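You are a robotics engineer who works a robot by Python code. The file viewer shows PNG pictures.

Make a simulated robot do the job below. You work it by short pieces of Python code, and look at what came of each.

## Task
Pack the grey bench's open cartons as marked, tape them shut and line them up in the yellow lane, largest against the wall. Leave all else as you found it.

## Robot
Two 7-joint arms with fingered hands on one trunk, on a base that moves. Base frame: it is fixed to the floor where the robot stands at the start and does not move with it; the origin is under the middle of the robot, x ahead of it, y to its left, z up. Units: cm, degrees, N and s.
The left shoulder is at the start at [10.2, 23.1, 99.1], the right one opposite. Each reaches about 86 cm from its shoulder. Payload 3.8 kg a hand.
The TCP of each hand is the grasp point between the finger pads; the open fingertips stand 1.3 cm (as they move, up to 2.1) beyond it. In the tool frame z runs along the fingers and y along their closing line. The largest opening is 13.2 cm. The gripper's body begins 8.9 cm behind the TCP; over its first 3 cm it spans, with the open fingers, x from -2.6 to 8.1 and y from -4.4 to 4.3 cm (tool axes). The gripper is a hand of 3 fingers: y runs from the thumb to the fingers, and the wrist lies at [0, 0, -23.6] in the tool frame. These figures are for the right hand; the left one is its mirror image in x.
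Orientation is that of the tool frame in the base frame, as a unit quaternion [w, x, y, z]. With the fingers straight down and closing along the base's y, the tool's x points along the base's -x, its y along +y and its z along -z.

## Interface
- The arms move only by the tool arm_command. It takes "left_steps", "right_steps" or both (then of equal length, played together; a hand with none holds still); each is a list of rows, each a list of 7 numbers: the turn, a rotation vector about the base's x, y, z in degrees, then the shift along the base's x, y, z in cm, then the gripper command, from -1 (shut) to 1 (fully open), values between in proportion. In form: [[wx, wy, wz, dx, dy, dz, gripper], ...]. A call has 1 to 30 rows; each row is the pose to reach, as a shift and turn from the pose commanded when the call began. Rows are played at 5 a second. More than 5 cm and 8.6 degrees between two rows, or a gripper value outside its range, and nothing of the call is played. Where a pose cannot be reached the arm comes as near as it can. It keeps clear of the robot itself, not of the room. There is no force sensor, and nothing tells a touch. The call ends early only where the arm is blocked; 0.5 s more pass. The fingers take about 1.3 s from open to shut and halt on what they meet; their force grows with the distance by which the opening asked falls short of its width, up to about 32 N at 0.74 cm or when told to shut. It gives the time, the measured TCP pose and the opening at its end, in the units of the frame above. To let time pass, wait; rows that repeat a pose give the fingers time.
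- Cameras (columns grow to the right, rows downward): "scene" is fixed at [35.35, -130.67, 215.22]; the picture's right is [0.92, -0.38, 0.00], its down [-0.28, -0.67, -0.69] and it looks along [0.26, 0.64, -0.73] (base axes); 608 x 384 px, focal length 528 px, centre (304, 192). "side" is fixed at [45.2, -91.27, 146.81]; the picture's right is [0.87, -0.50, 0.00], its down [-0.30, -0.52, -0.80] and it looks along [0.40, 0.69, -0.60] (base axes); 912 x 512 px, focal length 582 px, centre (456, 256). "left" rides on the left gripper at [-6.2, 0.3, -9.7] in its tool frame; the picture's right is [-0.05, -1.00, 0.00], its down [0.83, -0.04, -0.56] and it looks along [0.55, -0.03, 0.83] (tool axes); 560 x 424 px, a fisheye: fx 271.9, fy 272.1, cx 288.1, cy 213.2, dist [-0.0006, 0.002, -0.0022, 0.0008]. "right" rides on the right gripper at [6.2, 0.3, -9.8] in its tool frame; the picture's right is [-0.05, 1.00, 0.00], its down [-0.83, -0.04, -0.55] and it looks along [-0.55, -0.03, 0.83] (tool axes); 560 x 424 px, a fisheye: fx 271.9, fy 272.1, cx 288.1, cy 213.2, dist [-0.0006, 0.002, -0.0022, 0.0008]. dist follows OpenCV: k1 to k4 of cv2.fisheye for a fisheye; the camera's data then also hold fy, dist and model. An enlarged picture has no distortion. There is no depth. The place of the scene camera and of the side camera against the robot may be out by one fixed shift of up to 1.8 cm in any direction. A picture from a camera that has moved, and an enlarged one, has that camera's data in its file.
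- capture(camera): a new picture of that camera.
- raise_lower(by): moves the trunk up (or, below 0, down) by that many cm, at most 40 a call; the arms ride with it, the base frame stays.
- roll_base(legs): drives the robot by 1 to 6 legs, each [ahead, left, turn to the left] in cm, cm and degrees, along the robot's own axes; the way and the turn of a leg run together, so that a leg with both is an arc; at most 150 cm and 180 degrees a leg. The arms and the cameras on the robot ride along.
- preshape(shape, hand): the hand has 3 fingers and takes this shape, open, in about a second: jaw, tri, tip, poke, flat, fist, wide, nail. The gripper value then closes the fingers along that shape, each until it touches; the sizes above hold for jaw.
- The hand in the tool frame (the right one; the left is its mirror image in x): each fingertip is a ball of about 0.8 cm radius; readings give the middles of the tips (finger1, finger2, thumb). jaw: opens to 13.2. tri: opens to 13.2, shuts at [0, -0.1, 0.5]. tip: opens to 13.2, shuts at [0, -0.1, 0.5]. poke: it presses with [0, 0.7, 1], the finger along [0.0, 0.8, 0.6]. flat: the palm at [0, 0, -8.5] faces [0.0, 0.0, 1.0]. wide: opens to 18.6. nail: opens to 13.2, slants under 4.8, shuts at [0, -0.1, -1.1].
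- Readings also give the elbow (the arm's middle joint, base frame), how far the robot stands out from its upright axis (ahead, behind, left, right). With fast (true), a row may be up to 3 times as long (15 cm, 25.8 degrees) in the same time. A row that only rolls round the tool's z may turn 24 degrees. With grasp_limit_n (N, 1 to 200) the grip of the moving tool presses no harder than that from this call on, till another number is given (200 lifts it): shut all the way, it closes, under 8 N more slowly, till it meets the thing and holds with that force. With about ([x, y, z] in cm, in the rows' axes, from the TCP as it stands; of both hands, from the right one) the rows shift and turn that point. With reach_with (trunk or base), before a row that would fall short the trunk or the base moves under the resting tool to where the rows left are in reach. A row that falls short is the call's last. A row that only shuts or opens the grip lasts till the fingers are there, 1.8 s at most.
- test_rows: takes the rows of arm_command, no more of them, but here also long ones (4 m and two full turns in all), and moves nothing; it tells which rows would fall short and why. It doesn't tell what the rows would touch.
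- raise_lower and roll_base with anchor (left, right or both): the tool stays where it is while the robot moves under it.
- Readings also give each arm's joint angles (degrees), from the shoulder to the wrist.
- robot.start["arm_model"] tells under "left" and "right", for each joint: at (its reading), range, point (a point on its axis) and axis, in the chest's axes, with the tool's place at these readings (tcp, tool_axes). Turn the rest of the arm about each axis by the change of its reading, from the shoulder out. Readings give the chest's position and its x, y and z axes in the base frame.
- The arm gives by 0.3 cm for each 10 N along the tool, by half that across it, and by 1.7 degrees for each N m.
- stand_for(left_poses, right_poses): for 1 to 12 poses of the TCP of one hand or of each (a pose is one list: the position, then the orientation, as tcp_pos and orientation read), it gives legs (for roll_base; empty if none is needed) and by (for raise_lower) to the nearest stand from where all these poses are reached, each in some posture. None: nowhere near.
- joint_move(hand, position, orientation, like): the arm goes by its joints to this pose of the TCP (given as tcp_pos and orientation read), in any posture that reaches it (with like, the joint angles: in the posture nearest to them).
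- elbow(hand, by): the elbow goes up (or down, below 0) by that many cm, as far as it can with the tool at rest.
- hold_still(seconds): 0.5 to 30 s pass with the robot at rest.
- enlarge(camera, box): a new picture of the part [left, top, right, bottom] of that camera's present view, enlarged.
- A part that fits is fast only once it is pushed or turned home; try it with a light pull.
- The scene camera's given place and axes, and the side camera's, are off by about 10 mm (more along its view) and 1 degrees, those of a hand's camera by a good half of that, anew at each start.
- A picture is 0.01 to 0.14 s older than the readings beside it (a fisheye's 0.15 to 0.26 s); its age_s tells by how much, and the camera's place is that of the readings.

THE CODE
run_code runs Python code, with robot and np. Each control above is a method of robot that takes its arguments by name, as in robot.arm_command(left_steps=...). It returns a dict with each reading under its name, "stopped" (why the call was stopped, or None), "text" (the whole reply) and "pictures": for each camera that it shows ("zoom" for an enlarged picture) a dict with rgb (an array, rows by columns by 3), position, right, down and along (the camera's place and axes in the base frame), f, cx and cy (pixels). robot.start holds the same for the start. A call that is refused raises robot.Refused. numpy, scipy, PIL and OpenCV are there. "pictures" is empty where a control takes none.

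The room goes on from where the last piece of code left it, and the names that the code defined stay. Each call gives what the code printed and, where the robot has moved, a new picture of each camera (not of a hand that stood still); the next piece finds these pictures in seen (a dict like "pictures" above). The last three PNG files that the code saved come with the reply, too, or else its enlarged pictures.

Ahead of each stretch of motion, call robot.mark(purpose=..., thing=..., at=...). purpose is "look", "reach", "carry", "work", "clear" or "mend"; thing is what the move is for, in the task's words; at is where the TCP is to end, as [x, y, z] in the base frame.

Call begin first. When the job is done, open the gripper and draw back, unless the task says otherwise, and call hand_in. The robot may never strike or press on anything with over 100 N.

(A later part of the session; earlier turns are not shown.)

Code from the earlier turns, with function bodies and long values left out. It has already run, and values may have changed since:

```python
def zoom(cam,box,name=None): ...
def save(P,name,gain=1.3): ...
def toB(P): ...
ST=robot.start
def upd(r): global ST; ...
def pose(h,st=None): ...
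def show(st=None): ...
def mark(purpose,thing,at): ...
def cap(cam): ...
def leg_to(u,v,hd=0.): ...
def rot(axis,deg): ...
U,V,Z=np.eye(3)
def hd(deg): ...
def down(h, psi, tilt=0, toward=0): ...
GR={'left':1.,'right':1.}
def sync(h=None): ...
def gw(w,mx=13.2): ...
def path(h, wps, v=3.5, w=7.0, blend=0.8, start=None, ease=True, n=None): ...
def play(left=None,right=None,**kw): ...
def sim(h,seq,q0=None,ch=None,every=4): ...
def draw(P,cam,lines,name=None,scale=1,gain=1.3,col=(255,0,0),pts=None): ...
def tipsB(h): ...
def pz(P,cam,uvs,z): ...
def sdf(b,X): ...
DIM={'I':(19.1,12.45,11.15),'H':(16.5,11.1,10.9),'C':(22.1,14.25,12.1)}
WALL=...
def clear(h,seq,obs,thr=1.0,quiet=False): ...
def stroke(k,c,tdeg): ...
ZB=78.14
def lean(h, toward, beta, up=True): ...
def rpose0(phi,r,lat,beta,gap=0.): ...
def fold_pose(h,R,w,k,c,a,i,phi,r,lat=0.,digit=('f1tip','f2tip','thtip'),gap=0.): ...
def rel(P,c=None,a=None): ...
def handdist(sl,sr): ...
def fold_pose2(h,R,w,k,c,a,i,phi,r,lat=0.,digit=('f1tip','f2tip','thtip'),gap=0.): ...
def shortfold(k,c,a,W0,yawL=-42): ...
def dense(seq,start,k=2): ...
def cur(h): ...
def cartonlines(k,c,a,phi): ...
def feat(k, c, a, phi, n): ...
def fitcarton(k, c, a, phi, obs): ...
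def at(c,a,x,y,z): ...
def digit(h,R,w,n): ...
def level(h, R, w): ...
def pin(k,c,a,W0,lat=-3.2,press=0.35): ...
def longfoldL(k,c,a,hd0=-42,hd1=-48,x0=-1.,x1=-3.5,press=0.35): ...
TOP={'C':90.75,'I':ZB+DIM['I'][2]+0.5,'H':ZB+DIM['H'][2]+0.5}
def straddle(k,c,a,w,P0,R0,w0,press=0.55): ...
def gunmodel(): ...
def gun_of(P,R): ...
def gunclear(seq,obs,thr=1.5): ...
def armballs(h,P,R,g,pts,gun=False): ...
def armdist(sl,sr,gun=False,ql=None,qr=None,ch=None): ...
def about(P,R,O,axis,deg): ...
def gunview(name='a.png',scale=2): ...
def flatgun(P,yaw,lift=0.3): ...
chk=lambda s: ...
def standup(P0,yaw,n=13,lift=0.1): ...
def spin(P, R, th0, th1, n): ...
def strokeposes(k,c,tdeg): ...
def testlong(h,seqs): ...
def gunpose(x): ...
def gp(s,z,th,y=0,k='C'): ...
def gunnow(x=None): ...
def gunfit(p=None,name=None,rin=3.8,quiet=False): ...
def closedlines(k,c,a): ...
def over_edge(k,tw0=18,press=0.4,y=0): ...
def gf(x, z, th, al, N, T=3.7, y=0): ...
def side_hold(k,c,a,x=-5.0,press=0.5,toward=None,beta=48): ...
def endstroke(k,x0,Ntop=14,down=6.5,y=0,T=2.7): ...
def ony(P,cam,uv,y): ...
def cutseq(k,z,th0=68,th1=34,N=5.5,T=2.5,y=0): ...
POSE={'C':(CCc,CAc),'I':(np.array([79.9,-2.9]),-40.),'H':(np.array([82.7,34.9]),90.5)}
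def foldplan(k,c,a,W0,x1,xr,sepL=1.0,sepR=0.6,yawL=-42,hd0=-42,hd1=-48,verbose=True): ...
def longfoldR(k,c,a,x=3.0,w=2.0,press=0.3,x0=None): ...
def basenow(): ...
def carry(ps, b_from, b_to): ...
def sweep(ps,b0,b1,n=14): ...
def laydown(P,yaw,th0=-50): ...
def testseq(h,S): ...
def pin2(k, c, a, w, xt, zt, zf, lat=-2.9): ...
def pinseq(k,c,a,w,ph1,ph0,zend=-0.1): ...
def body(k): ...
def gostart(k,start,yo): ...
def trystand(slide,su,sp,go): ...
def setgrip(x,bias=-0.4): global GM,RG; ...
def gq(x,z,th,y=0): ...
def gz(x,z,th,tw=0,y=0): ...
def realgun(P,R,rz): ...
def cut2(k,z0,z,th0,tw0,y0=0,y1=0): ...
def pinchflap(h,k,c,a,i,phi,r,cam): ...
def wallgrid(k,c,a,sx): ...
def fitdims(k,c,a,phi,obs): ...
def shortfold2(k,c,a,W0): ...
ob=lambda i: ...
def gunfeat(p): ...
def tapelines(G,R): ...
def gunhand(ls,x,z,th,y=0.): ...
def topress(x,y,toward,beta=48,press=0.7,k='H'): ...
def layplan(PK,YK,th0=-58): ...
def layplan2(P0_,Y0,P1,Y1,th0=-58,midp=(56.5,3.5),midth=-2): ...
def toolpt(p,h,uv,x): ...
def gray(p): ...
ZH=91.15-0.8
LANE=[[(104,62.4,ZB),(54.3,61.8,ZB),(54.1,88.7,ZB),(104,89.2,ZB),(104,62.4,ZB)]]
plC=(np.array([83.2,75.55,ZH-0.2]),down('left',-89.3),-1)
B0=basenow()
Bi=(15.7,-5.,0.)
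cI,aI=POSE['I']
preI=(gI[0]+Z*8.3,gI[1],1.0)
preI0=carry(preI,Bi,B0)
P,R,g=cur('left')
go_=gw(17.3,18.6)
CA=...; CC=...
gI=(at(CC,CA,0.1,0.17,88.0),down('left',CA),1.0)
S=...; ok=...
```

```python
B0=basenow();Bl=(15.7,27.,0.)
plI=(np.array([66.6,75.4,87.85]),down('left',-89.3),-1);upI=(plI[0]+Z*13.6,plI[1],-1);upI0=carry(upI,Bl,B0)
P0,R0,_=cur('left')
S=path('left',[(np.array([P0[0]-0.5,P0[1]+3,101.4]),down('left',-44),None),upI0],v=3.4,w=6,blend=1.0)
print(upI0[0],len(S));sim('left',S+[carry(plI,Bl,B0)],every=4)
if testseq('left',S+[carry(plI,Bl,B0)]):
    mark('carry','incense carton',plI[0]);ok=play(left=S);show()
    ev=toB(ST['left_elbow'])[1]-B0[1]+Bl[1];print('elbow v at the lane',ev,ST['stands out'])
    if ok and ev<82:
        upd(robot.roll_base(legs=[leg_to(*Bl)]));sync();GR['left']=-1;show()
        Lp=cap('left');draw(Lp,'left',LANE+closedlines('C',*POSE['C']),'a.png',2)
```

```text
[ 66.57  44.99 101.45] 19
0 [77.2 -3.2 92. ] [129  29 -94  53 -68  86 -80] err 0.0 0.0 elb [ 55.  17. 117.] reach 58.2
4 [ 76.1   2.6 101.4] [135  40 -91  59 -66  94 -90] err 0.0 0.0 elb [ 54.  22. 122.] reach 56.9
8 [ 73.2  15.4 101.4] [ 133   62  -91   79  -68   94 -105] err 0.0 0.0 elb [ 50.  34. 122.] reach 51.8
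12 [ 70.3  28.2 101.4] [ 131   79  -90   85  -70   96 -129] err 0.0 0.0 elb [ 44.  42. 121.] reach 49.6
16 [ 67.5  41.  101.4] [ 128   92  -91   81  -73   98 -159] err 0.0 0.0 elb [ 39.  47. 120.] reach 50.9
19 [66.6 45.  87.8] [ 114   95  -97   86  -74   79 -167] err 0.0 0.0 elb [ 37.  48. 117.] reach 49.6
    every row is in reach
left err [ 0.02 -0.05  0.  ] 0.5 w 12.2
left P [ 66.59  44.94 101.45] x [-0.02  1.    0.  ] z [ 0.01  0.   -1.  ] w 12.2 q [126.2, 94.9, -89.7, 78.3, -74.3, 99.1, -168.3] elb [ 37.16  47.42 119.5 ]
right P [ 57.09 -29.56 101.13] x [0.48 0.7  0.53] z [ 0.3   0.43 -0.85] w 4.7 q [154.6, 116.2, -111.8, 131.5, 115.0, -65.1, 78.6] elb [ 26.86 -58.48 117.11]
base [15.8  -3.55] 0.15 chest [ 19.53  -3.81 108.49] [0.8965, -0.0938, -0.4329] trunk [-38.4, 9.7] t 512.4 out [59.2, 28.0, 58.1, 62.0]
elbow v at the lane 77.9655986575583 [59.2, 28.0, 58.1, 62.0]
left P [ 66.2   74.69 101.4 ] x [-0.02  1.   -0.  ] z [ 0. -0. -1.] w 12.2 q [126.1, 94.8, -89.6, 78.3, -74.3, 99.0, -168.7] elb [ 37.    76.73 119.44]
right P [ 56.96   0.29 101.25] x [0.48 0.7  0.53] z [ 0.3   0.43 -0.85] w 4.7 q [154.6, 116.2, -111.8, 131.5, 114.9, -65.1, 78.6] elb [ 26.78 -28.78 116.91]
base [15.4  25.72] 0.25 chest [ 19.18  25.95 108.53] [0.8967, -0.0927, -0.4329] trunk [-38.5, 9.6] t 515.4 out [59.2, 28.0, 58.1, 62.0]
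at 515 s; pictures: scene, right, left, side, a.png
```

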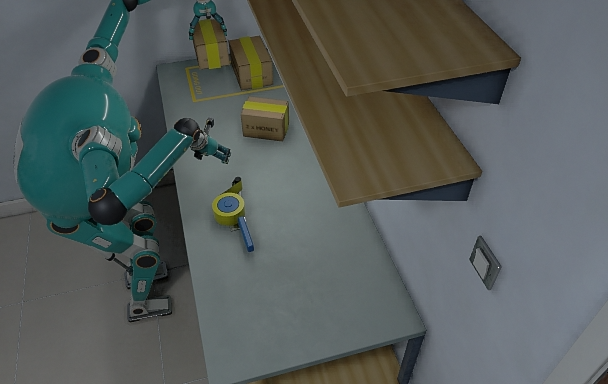

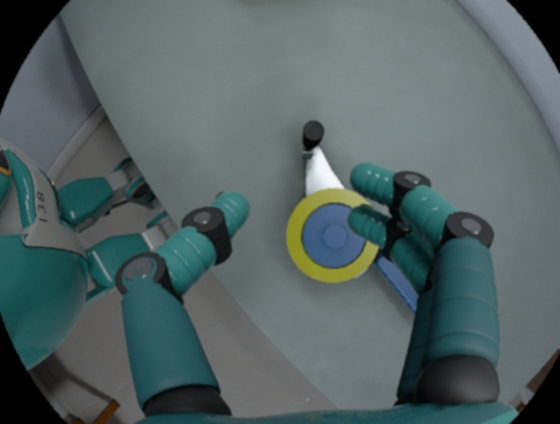

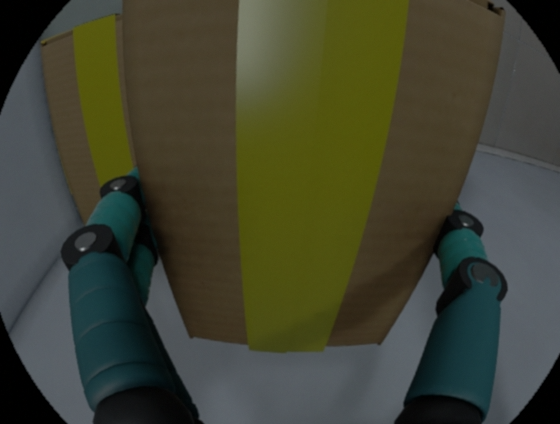

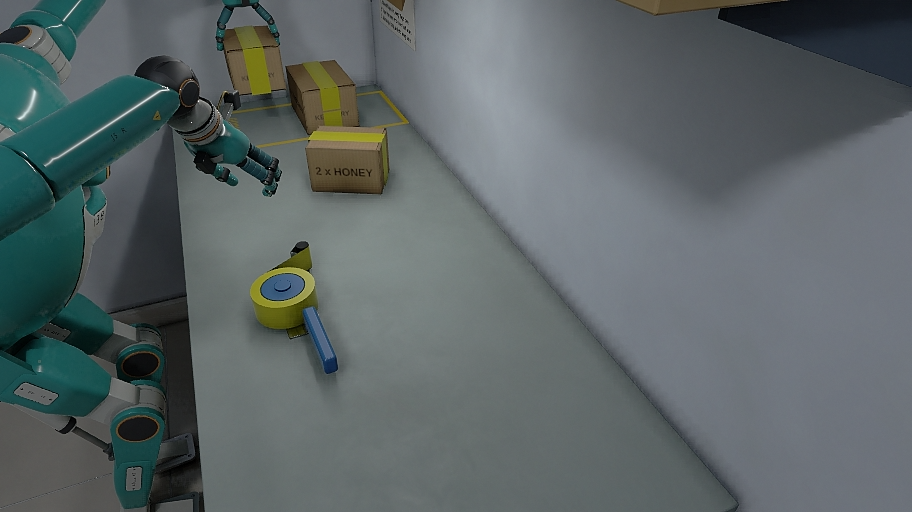

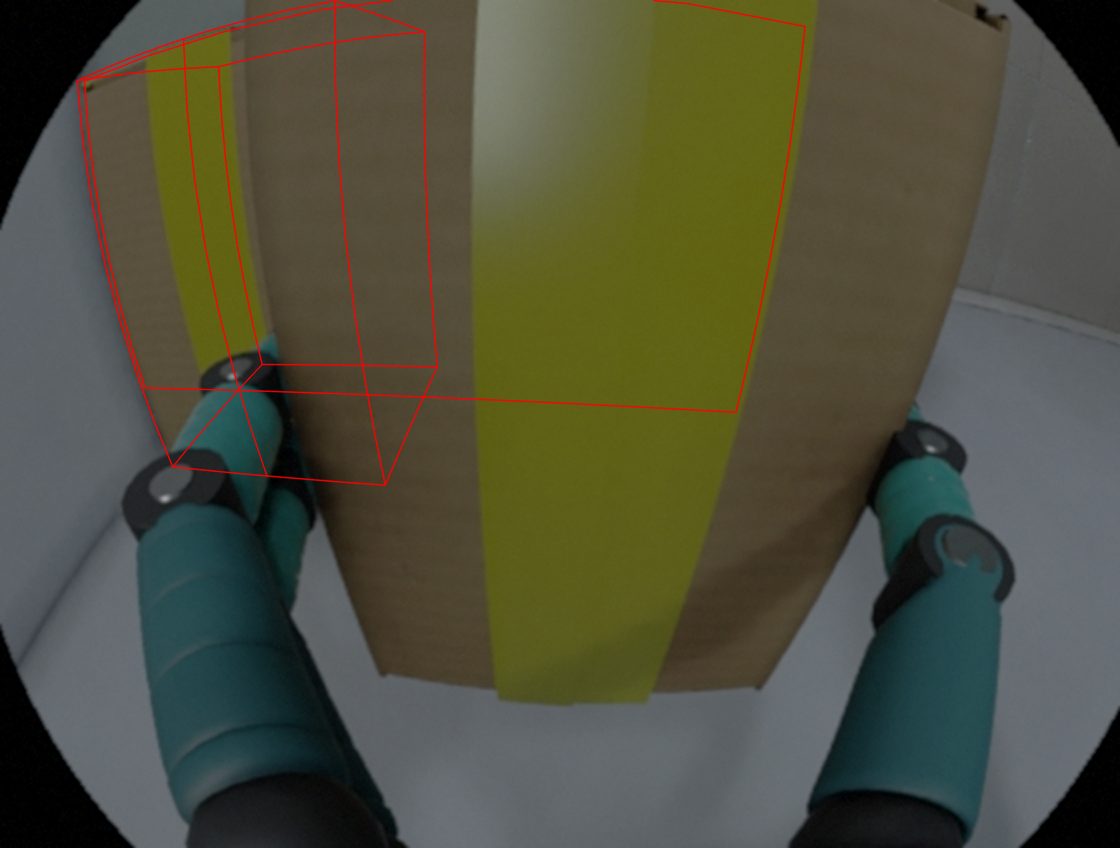

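```python
S=path('left',[(plI[0]+Z*6,plI[1],None),(plI[0]+Z*1.0,None,None)],v=2.6,blend=0.6)
S=S[:-1]+path('left',[plI],v=0.7,start=S[-2])
cH,aH=POSE['H'];gH=(at(cH,aH,0.05,0.1,87.7),down('left',aH),1.0);preH=(gH[0]+Z*6.5,gH[1],1.0)
S2=[(plI[0]+Z*0.1,plI[1],1.0)]*2
S2+=path('left',[(plI[0]+Z*4,None,None),(plI[0]+Z*7.0+[0.5,-3,0],None,None),preH],v=3.4,w=6.5,start=S2[-1],blend=0.5)
POSE['I']=(np.array([66.35,75.45]),-89.3)
OB4={**WALL,'Cbody':body('C'),'Ibody':body('I'),'Hbody':body('H')};clear('left',S[-4:]+S2,OB4,1.5);print(len(S2),[np.round(s_[0],1).tolist() for s_ in S2[2:8]])
if testseq('left',S+S2):
    mark('carry','incense carton',plI[0]);ok=play(left=S)
    if ok:
        mark('clear','incense carton',S2[6][0]);ok=play(left=S2[:9])
        Lp=cap('left');draw(Lp,'left',closedlines('I',*POSE['I'])+closedlines('C',*POSE['C'])+LANE,'b.png',2)
        mark('reach','honey carton',gH[0]);ok=ok and play(left=S2[9:]);show()
        CC,CA=np.array(cH),float(aH);e,f=hd(CA),hd(CA+90);L,W,H=DIM['H'];zr=TOP['H']
        Lp=cap('left');draw(Lp,'left',closedlines('H',CC,CA),'a.png',2)
        zs=zoom('side',[200,40,430,200]);draw(zs,'side',closedlines('H',CC,CA)+closedlines('I',*POSE['I']),'c.png',1.3)
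```

```text
left clearance {'Cbody': (0.74, 4, 'f2dip'), 'Ibody': (-3.22, 3, 'f1tip')}
18 [[66.6, 75.4, 89.0], [66.7, 75.0, 91.9], [67.0, 73.0, 94.2], [67.9, 70.1, 94.8], [69.0, 67.1, 94.8], [70.2, 64.0, 94.7]]
    every row is in reach
left err [-0.02 -0.15  0.29] 0.4 w 12.2
left err [-0.09 -0.25  0.27] 0.2 w 13.18
left err [-0.2  -0.31  0.15] 0.3 w 13.18
left P [80.3  35.36 94.35] x [-0.89  0.45  0.  ] z [-0. -0. -1.] w 13.18 q [126.5, 36.3, -91.5, 48.4, -70.6, 90.0, -79.5] elb [ 55.1   51.37 117.25]
right P [ 56.81   0.13 101.13] x [0.48 0.7  0.53] z [ 0.3   0.43 -0.85] w 4.7 q [154.5, 116.2, -111.9, 131.5, 114.9, -64.9, 78.6] elb [ 26.89 -28.61 117.05]
base [15.39 25.69] 0.25 chest [ 19.03  25.71 108.55] [0.8974, -0.0924, -0.4314] trunk [-38.5, 9.6] t 522.5 out [73.5, 28.0, 32.9, 62.0]
at 522 s; pictures: scene, left, side, b.png, a.png, c.png
```

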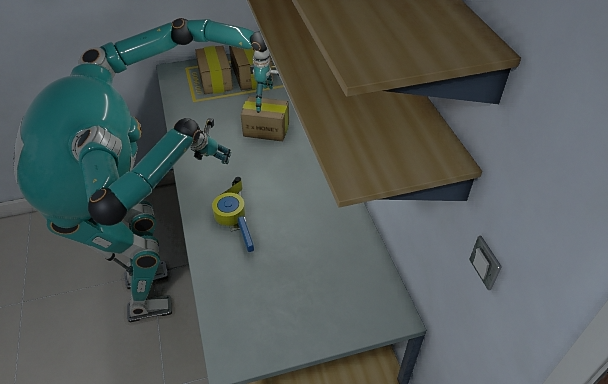

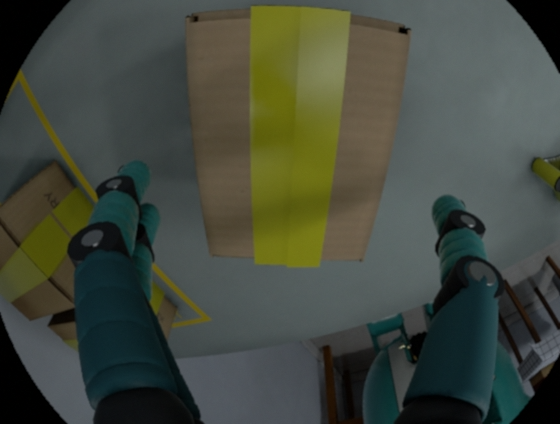

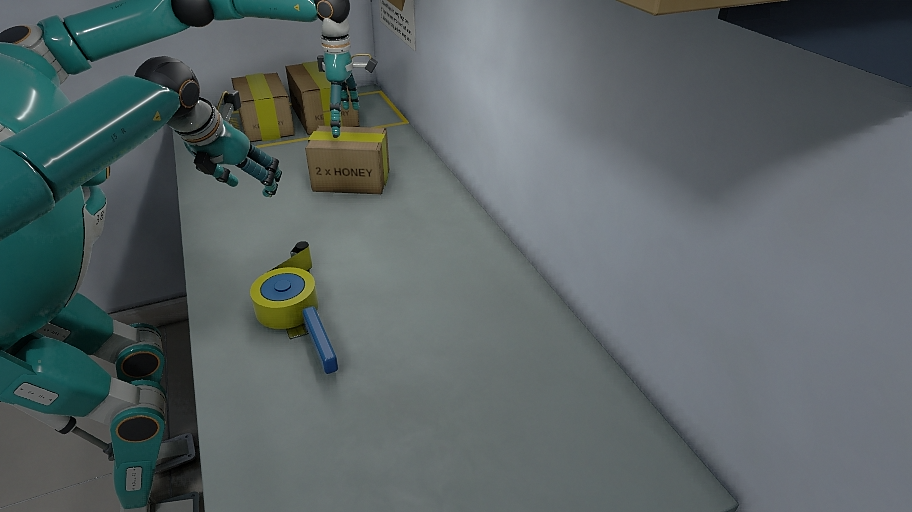

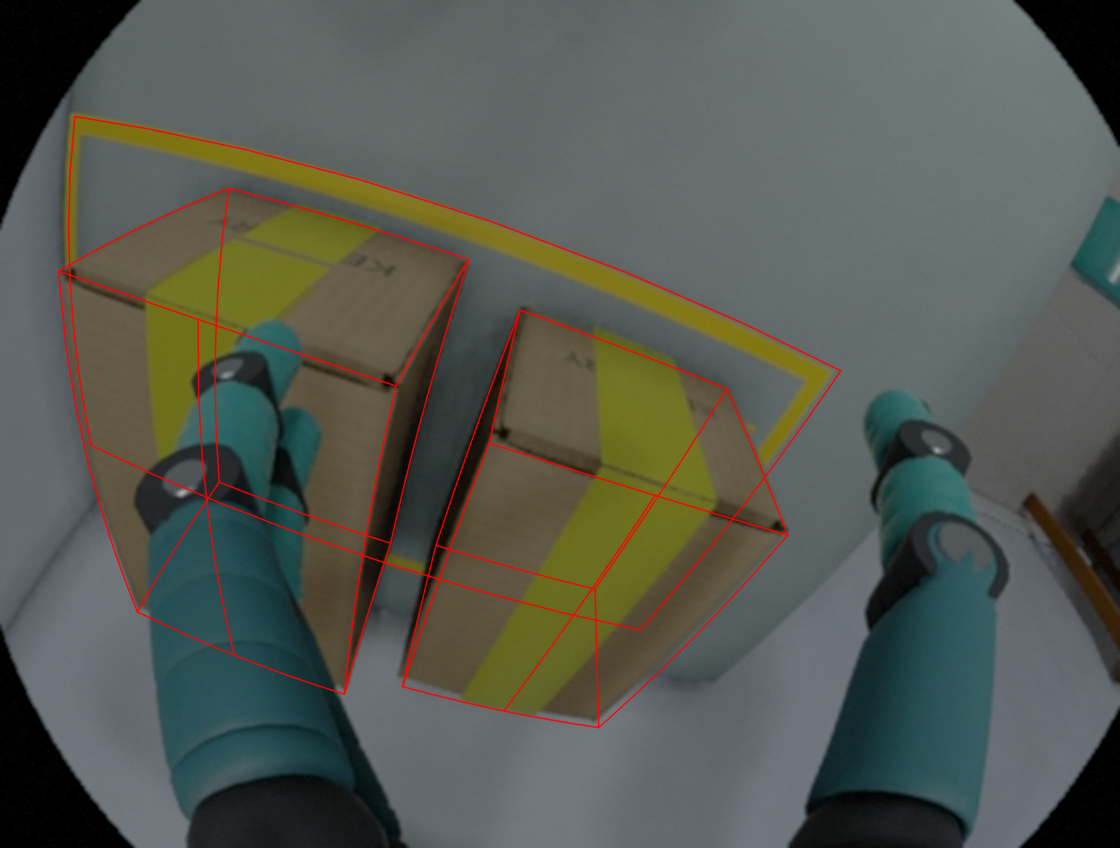

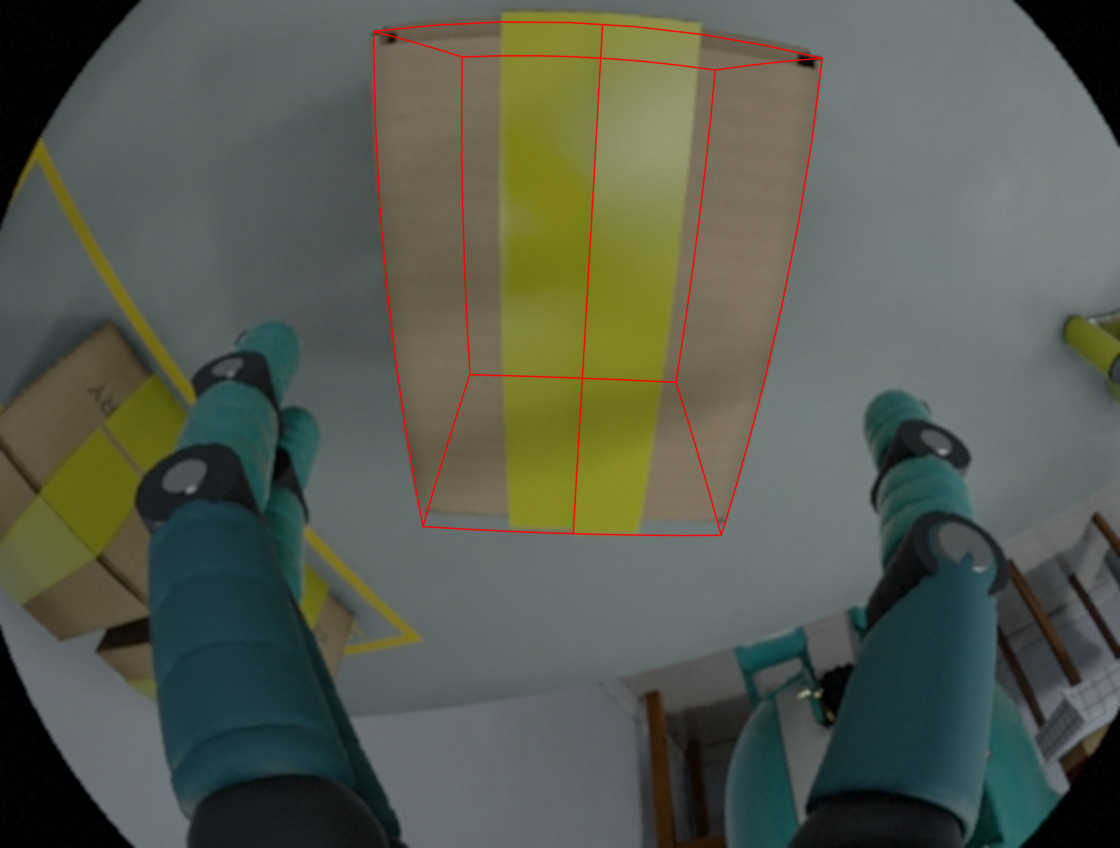

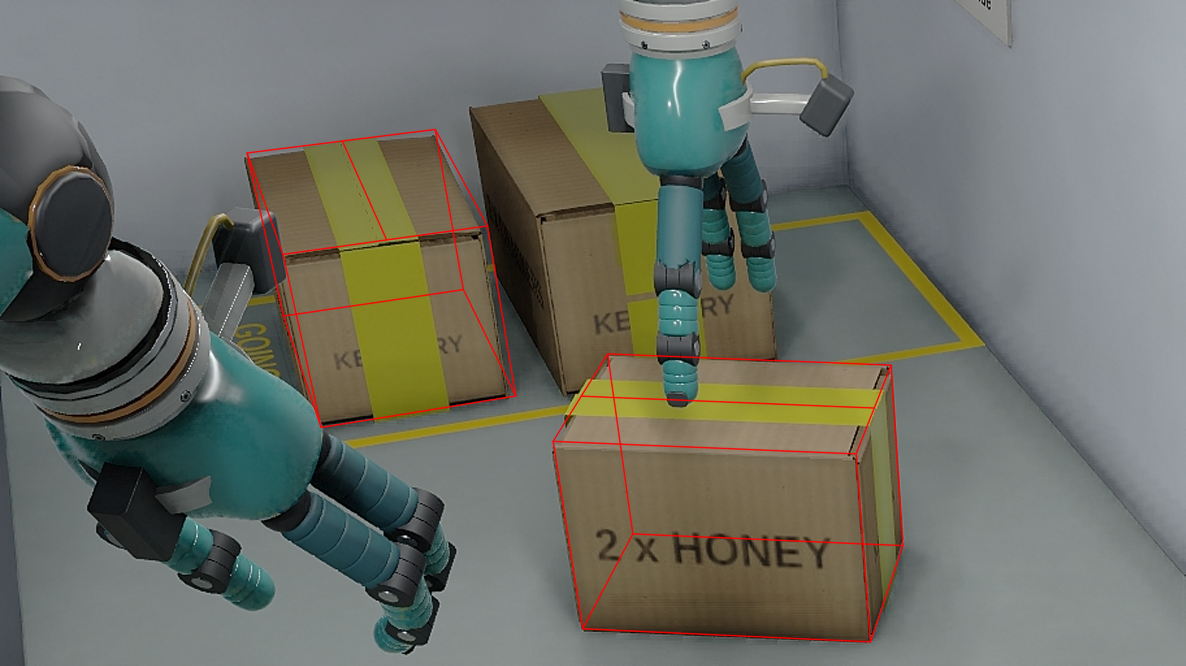

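```python
gH=(at(CC,CA,0.15,0.2,87.7),down('left',CA),1.0)
S0=path('left',[gH],v=1.9)
plH=(np.array([51.0,75.3,87.55]),down('left',-89.3),-1)
S1=path('left',[(gH[0]+Z*3.2+[-1,0.5,0],None,None),(np.array([57,47,91.]),down('left',-75),None),(np.array([50.6,59,91.]),plH[1],None),(np.array([50.8,74.3,90.6]),None,None),(plH[0]+Z*1.2,None,None)],v=3.4,w=6,blend=1.0,start=(gH[0],gH[1],-1))
S1=S1[:-1]+path('left',[plH],v=0.7,start=S1[-2])
def heldclear(S,k,obs):
    L,W,H=DIM[k];best=(99,)
    for i,(P,R,g) in enumerate(S):
        X=np.array([P+R@np.array([a_*L/2,b_*W/2,c_]) for a_ in np.linspace(-1,1,7) for b_ in (-1,0,1) for c_ in (-2,9.5)])
        for n_,b in obs.items():
            d=sdf(b,X).min()
            if d<best[0]: best=(round(float(d),2),i,n_)
    return best
OB5={'Cbody':body('C'),'Ibody':body('I')};print(heldclear(S1,'H',OB5));clear('left',[(p,r_,gw(11.2)) for p,r_,g_ in S1],OB5,2)
def pushpose(u,beta,w=8.5,v=None,z=83.2):
    v=75.3+(u-45)*0.011 if v is None else v
    R=lean('left',0.7,beta);t=hd(0.7)
    R=min((rot(Z,a_)@R for a_ in np.arange(-15,15,0.25)),key=lambda R:abs((digit('left',R,w,'f1tip')-digit('left',R,w,'thtip'))@t))
    m=(digit('left',R,w,'f1tip')+digit('left',R,w,'thtip'))/2
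    return np.array([u-0.8,v,z])-m,R,gw(w)
pp0=pushpose(44.2,18);pp1=pushpose(66.4,35)
S2=[(plH[0]+Z*0.1,plH[1],gw(12.6))]*2
S2+=path('left',[(plH[0]+Z*4.8,None,None),(np.array([45.5,75.3,93.3]),down('left',-35,8,0),gw(10)),(pp0[0]+Z*8-[0.6,0,0],pp0[1],pp0[2]),pp0],v=3,w=8.2,start=S2[-1],blend=0.5)
POSE['H']=(np.array([50.75,75.3]),-89.3)
clear('left',S2[2:],{'Hbody':body('H'),'Ibody':body('I'),**WALL},2.5)
S3=path('left',[pushpose(u_,np.interp(u_,[44.2,66.4],[18,35])) for u_ in (50,56,61,66.4)],v=1.7,start=pp0)
print(len(S0),len(S1),len(S2),len(S3));sim('left',S0+S1+S2+S3,every=4);testseq('left',S0+S1+S2+S3)
```

```text
(3.27, 12, 'Ibody')
left clearance {'Ibody': (0.88, 23, 'f2dip')}
left clearance {'Hbody': (0.45, 0, 'thtip'), 'Ibody': (0.85, 0, 'f2dip')}
5 24 20 15
0 [80.5 35.7 93.6] [126  36 -92  48 -71  89 -80] err 0.0 0.0 elb [ 55.  51. 117.] reach 59.1
4 [80.6 35.7 87.7] [121  36 -93  50 -73  84 -79] err 0.0 0.0 elb [ 55.  52. 114.] reach 58.7
8 [73.5 39.2 90.9] [124  53 -92  80 -73  83 -79] err 0.0 0.0 elb [ 53.  61. 118.] reach 51.2
12 [62.4 44.4 91. ] [124  72 -91 112 -76  80 -90] err 0.0 0.0 elb [ 47.  70. 119.] reach 39.5
16 [53.8 53.  91. ] [ 122   95  -90  131  -76   81 -112] err 0.0 0.0 elb [ 37.  77. 119.] reach 31.0
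20 [50.7 65.6 90.8] [ 119  117  -93  129  -77   82 -144] err 0.0 0.0 elb [ 25.  80. 118.] reach 32.1
24 [50.9 74.8 89.5] [ 116  122  -97  117  -78   80 -163] err 0.0 0.0 elb [ 22.  80. 118.] reach 37.7
28 [51.  75.3 87.6] [ 114  121  -99  116  -79   76 -163] err 0.0 0.0 elb [ 22.  80. 118.] reach 38.0
32 [51.  75.3 91.3] [ 117  123  -95  115  -77   83 -164] err 0.0 0.0 elb [ 22.  80. 118.] reach 38.3
36 [48.1 75.3 92.9] [ 117  132  -93  121  -76   82 -137] err 0.0 0.0 elb [ 17.  80. 117.] reach 35.6
40 [45.  75.3 93. ] [ 116  142  -92  129  -77   78 -107] err 0.0 0.0 elb [ 11.  78. 117.] reach 32.2
43 [43.1 75.2 92. ] [102 147 -87 134 -76  63 -86] err 0.8 1.4 elb [  9.  76. 121.] reach 29.9
44 [42.4 75.2 91.7] [102 147 -88 135 -79  62 -77] err 1.6 2.5 elb [  9.  76. 121.] reach 29.2
45 [42.2 75.2 90.1] [ 95 147 -88 137 -81  54 -72] err 1.7 2.6 elb [  9.  75. 122.] reach 28.5
46 [42.4 75.2 87.1] [ 91 147 -93 138 -85  45 -71] err 0.8 1.0 elb [ 10.  75. 123.] reach 27.9
48 [42.7 75.2 83.5] [  89  145 -100  138  -94   38  -67] err 0.0 0.0 elb [ 11.  76. 123.] reach 27.8
52 [48.  75.3 83.4] [ 91 137 -98 134 -99  36 -59] err 0.0 0.0 elb [ 14.  78. 122.] reach 29.6
56 [54.6 75.3 83.4] [  94  128  -98  128 -105   35  -50] err 0.0 0.0 elb [ 19.  79. 120.] reach 32.4
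60 [61.1 75.4 83.3] [  95  119  -97  121 -111   33  -44] err 0.0 0.0 elb [ 24.  80. 118.] reach 35.7
63 [64.8 75.5 83.2] [  96  114  -97  116 -114   31  -41] err 0.0 0.0 elb [ 26.  80. 117.] reach 37.7
    left hand would fall short: row 21, 22, 23 (row 21: joint 2 at its end (1 is at the shoulder); short by 0.9 cm and 8.0 degrees; another posture of the arm reaches the last pose; with reach_with the robot looks for a place from whi
at 522 s; pictures: scene, side
```

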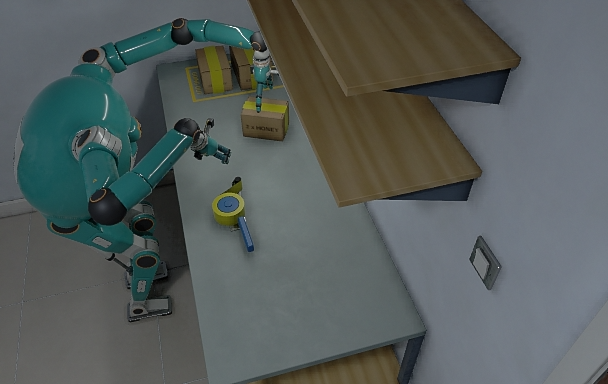

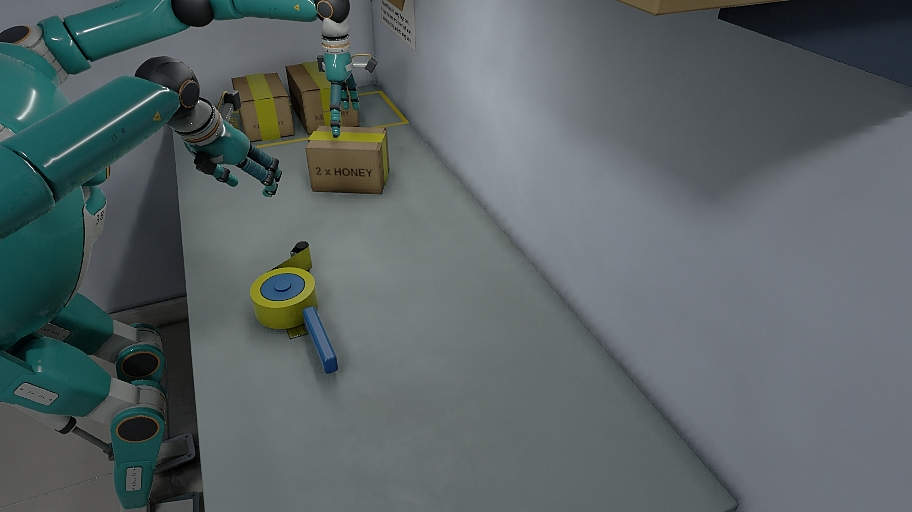

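```python
pp0=pushpose(44.5,8)
S2=[(plH[0]+Z*0.1,plH[1],gw(12.6))]*2
S2+=path('left',[(plH[0]+Z*4.8,None,None),(np.array([47,75.3,93.0]),down('left',-42),gw(10)),(pp0[0]+Z*8.6-[0.3,0,0],rot(hd(90),5)@pp0[1],pp0[2]),pp0],v=3,w=8.2,start=S2[-1],blend=0.5)
print(S2[-5][1][:,2]);clear('left',S2[2:],{'Hbody':body('H'),'Ibody':body('I'),**WALL},2.5);print([clear('left',[s_],{'H':body('H')},9,True)['H'][0] for s_ in S2])
S3=path('left',[pushpose(u_,np.interp(u_,[44.5,66.4],[8,30])) for u_ in (50,56,61,66.4)],v=1.7,start=pp0)
sim('left',S0+S1+S2+S3,every=6);testseq('left',S0[-1:]+S1[3::4]+S2[1::1]+S3[2::4])
```

```text
[ 0.05  0.02 -1.  ]
left clearance {'Hbody': (0.45, 0, 'thtip'), 'Ibody': (0.85, 0, 'f2dip')}
[0.45, 0.45, 0.45, 0.96, 1.78, 1.68, 1.79, 1.91, 2.02, 2.11, 2.06, 1.94, 1.81, 1.75, 1.63, 1.78, 0.92, 0.67, 0.62, 0.6]
0 [80.5 35.7 93.6] [126  36 -92  48 -71  89 -80] err 0.0 0.0 elb [ 55.  51. 117.] reach 59.1
6 [78.7 36.7 90.3] [123  42 -92  60 -72  85 -77] err 0.0 0.0 elb [ 55.  55. 116.] reach 56.7
12 [62.4 44.4 91. ] [124  72 -91 112 -76  80 -90] err 0.0 0.0 elb [ 47.  70. 119.] reach 39.5
18 [51.1 59.  91. ] [ 121  108  -91  134  -77   82 -129] err 0.0 0.0 elb [ 30.  80. 118.] reach 29.7
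24 [50.9 74.8 89.5] [ 116  122  -97  117  -78   80 -163] err 0.0 0.0 elb [ 22.  80. 118.] reach 37.7
30 [51.  75.3 87.6] [ 114  121  -99  116  -79   77 -163] err 0.0 0.0 elb [ 22.  80. 118.] reach 38.0
36 [48.5 75.3 92.8] [ 117  127  -92  119  -76   86 -135] err 0.0 0.0 elb [ 19.  80. 118.] reach 36.8
42 [44.4 75.2 92.5] [115 136 -91 126 -76  84 -88] err 0.0 0.0 elb [ 14.  79. 118.] reach 33.5
48 [43.  75.2 83.6] [ 110  140 -107  133  -90   61  -68] err 0.0 0.0 elb [ 12.  78. 118.] reach 30.4
54 [51.5 75.3 83.5] [ 113  129 -109  127  -95   53  -61] err 0.0 0.0 elb [ 18.  80. 117.] reach 33.2
60 [61.2 75.4 83.4] [ 114  117 -111  117 -102   42  -53] err 0.0 0.0 elb [ 24.  81. 117.] reach 37.3
63 [64.8 75.5 83.3] [ 114  113 -112  113 -105   38  -50] err 0.0 0.0 elb [ 27.  80. 117.] reach 39.1
    every row is in reach
at 522 s; pictures: scene, side
```

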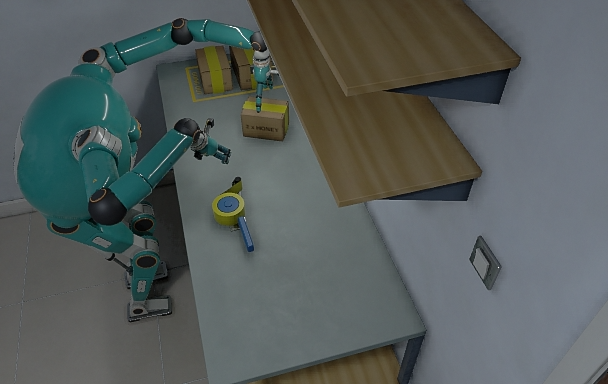

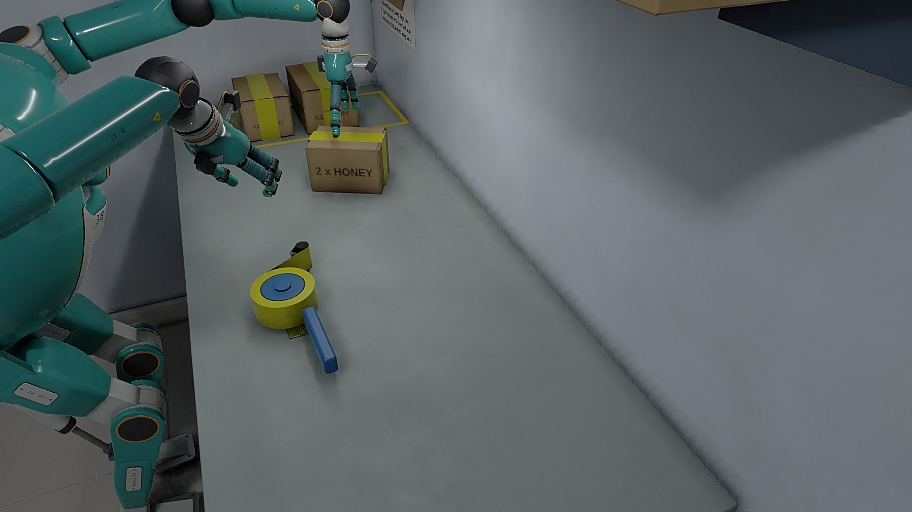

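```python
mark('reach','honey carton',gH[0]);ok=play(left=S0+[(gH[0],gH[1],-1)]*2);print(ST['left_width'],ST['left_fingertips'])
if ok and 10.6<ST['left_width']<11.6:
    mark('carry','honey carton',plH[0]);ok=play(left=S1[:3]);print(ST['left_width'],ST['left_fingertips'])
    save(zoom('side',[280,70,430,210]),'a.png')
    if ok and 10.6<ST['left_width']<11.6:
        ok=play(left=S1[3:]);show()
        Lp=cap('left');draw(Lp,'left',closedlines('H',*POSE['H'])+closedlines('I',*POSE['I'])+LANE,'b.png',2)
        zs=zoom('side',[160,40,420,180]);draw(zs,'side',closedlines('H',*POSE['H'])+closedlines('I',*POSE['I']),'c.png',1.3)
```

```text
left err [-0.06 -0.24  0.13] 0.4 w 11.26
11.26 [[-1.19, 6.41, 0.5], [1.15, 6.39, 0.49], [0.06, -6.4, 0.47]]
left err [ 0.25 -0.29  0.12] 0.2 w 11.12
11.12 [[-1.19, 6.41, 0.5], [1.15, 6.39, 0.49], [-0.02, -6.37, 0.34]]
left err [-0.05 -0.12  0.32] 0.0 w 11.1
left P [50.95 75.18 87.87] x [-0.01  1.    0.  ] z [ 0.  0. -1.] w 11.1 q [117.5, 121.6, -101.9, 116.3, -79.7, 77.5, -162.8] elb [ 22.02  80.73 117.3 ]
right P [ 56.78   0.09 101.14] x [0.48 0.7  0.53] z [ 0.3   0.43 -0.85] w 4.7 q [154.3, 116.2, -112.1, 131.6, 114.8, -64.7, 78.5] elb [ 27.03 -29.2  116.82]
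base [15.39 25.68] 0.25 chest [ 19.07  25.84 108.75] [0.8982, -0.0923, -0.4298] trunk [-38.5, 9.6] t 530.6 out [46.4, 28.0, 61.6, 62.1]
at 531 s; pictures: scene, left, side, a.png, b.png, c.png
```

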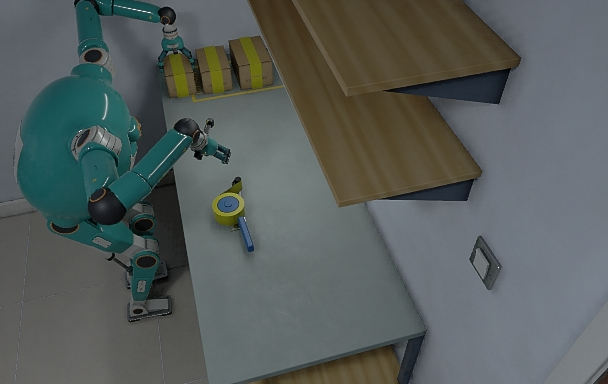

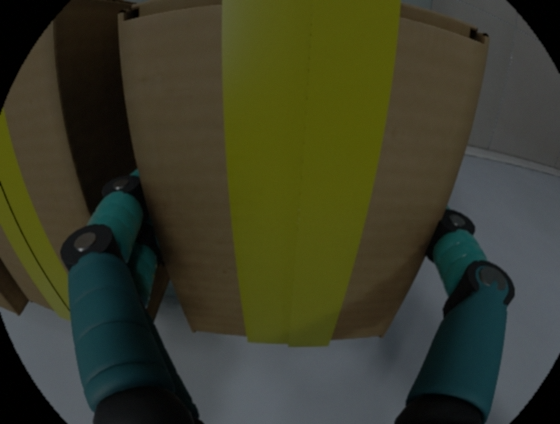

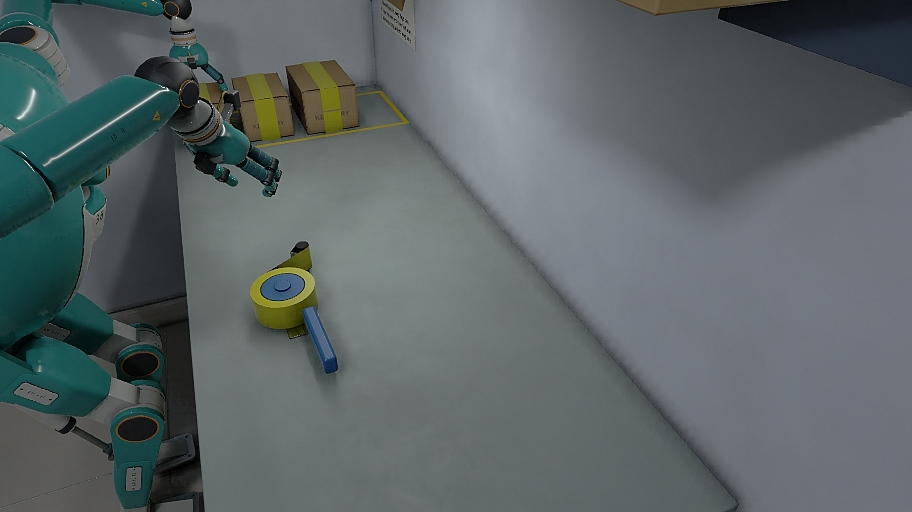

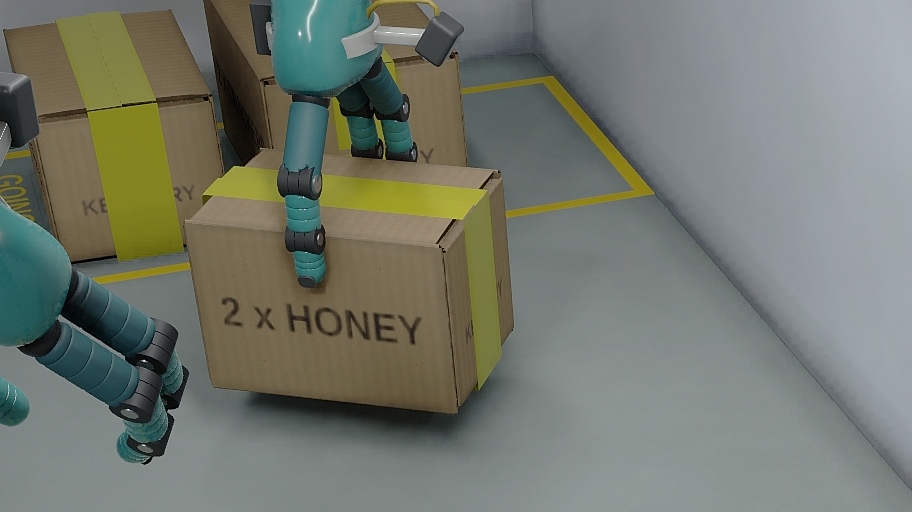

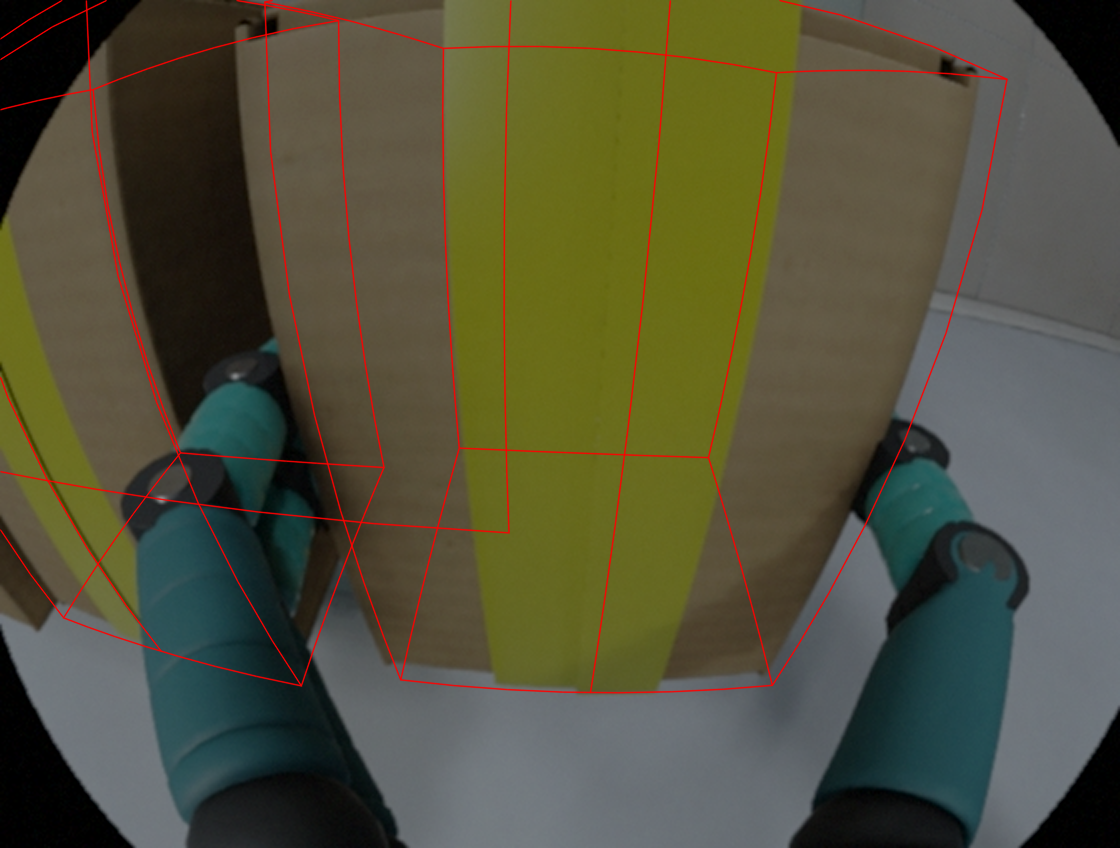

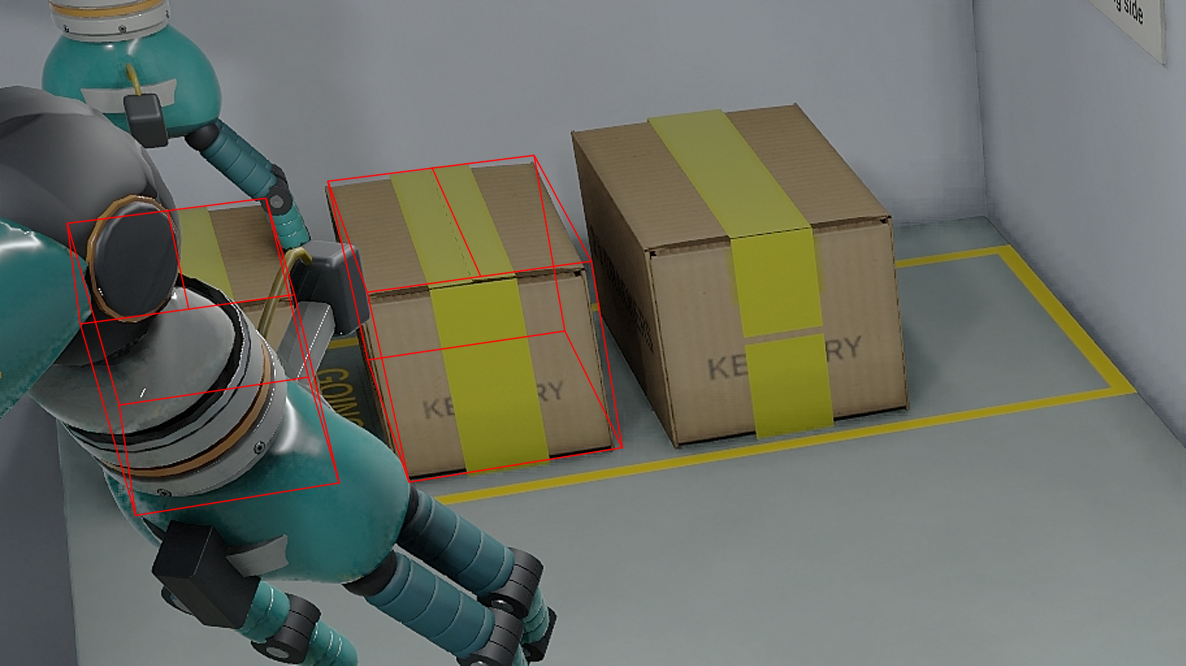

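```python
S3=path('left',[pushpose(u_,np.interp(u_,[44.5,66.4],[8,30])) for u_ in (50,56,61,64.6)],v=1.5,start=pp0)
if testseq('left',S2+S3):
    mark('clear','honey carton',S2[4][0]);ok=play(left=S2[:5])
    mark('reach','honey carton',pp0[0]);ok=ok and play(left=S2[5:])
    print([np.round(x,2) for x in tipsB('left')]);save(cap('left'),'c.png',1.6)
    if ok:
        mark('work','row of cartons in the yellow lane',S3[-1][0]);ok=play(left=S3)
        print([np.round(x,2) for x in tipsB('left')])
        zs=zoom('side',[210,40,430,170]);draw(zs,'side',LANE,'a.png',1.4);zc=zoom('scene',[180,20,300,110]);save(zc,'b.png',1.5)
```

```text
every row is in reach
left err [-0.   -0.13  0.07] 0.3 w 12.25
left err [-0.05 -0.07  0.17] 0.4 w 8.53
[array([43.63, 80.22, 83.41]), array([41.2 , 80.  , 83.06]), array([43.67, 70.09, 83.39])]
left err [-0.22 -0.22  0.02] 0.4 w 8.52
[array([63.56, 80.29, 83.49]), array([61.4 , 80.14, 82.33]), array([63.65, 70.01, 83.04])]
at 539 s; pictures: scene, left, side, c.png, a.png, b.png
```

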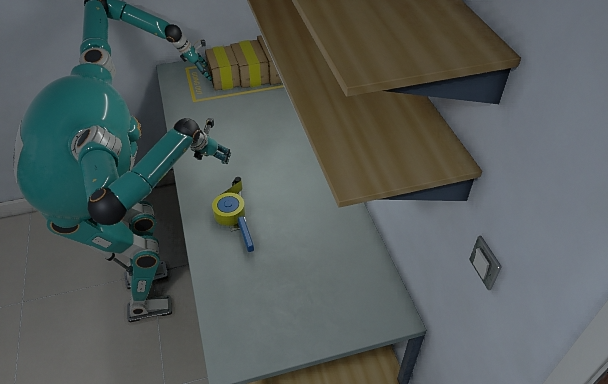

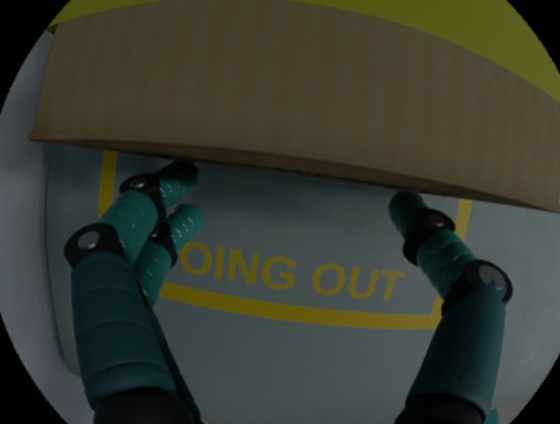

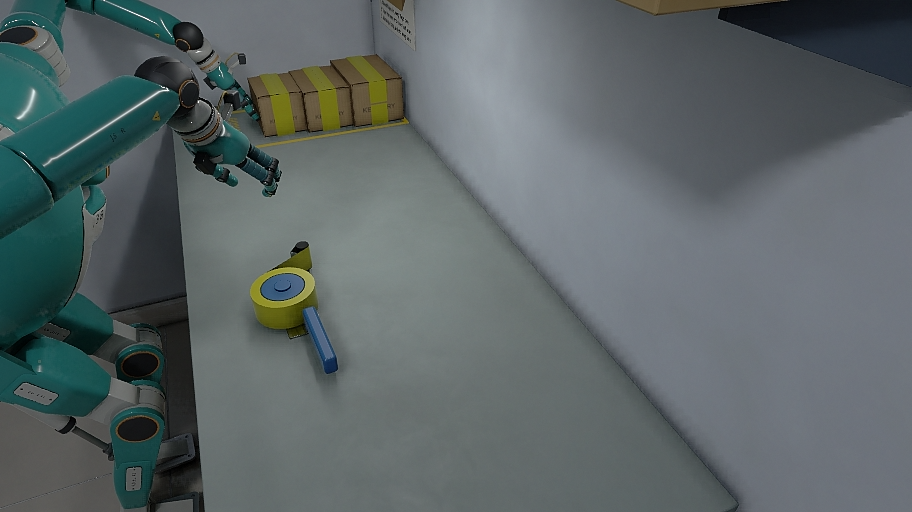

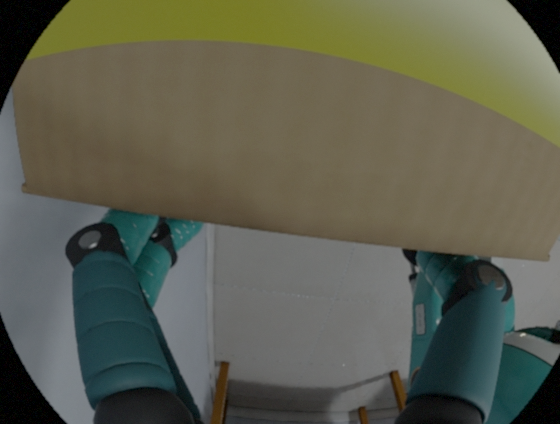

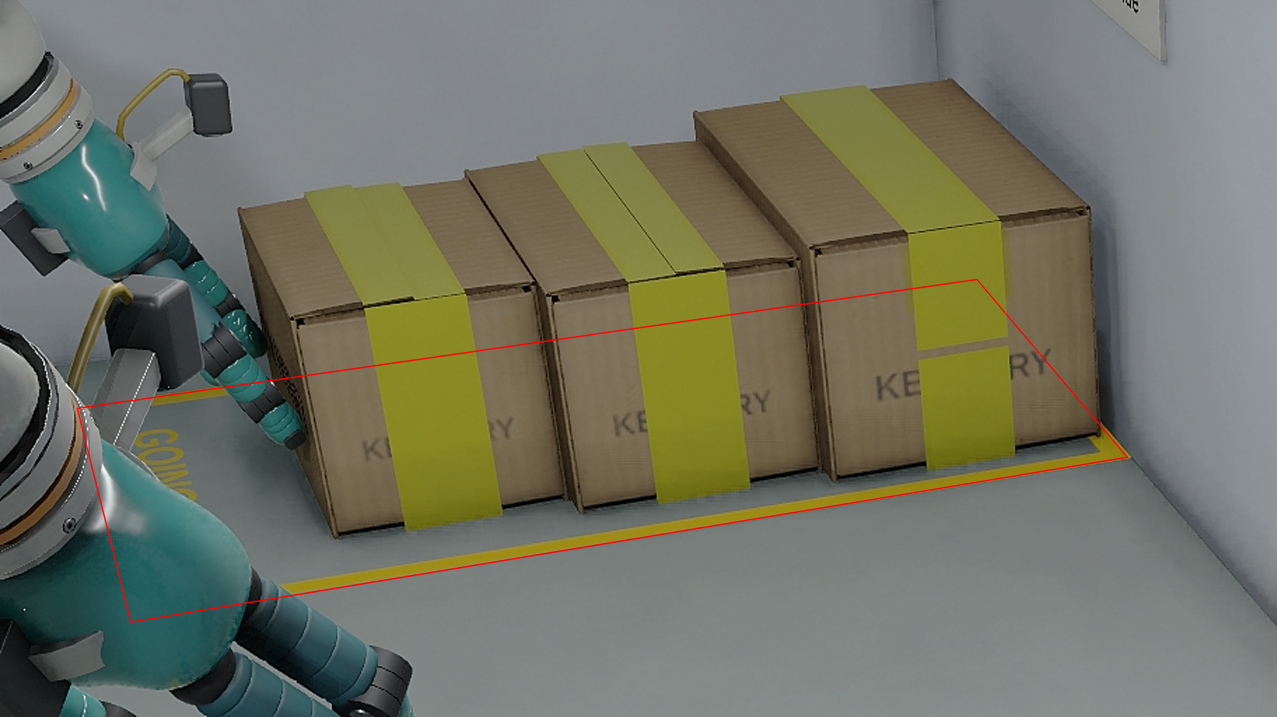

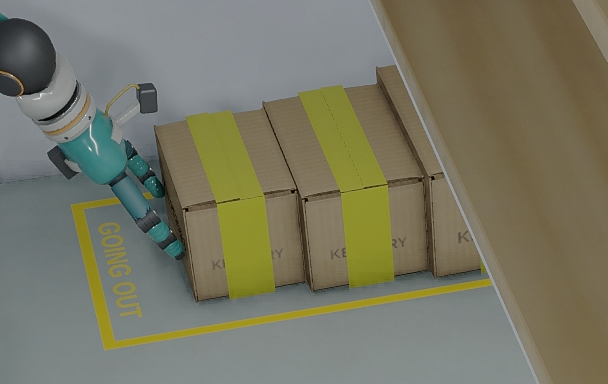

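```python
z2=zoom('side',[385,95,435,145]);save(z2,'a.png',1.7)
print(pz(zs,'side',np.array([(1099,433),(834,480),(817,470),(580,511),(563,497),(336,536),(1131,456),(1277,622),(1200,536)])/1.4,ZB))
```

```text
[[103.62  65.78  78.14]
 [ 89.11  65.14  78.14]
 [ 88.61  66.65  78.14]
 [ 76.32  66.18  78.14]
 [ 75.85  68.14  78.14]
 [ 64.58  67.7   78.14]
 [104.23  62.39  78.14]
 [104.46  41.91  78.14]
 [104.29  52.07  78.14]]
at 539 s; pictures: a.png
```

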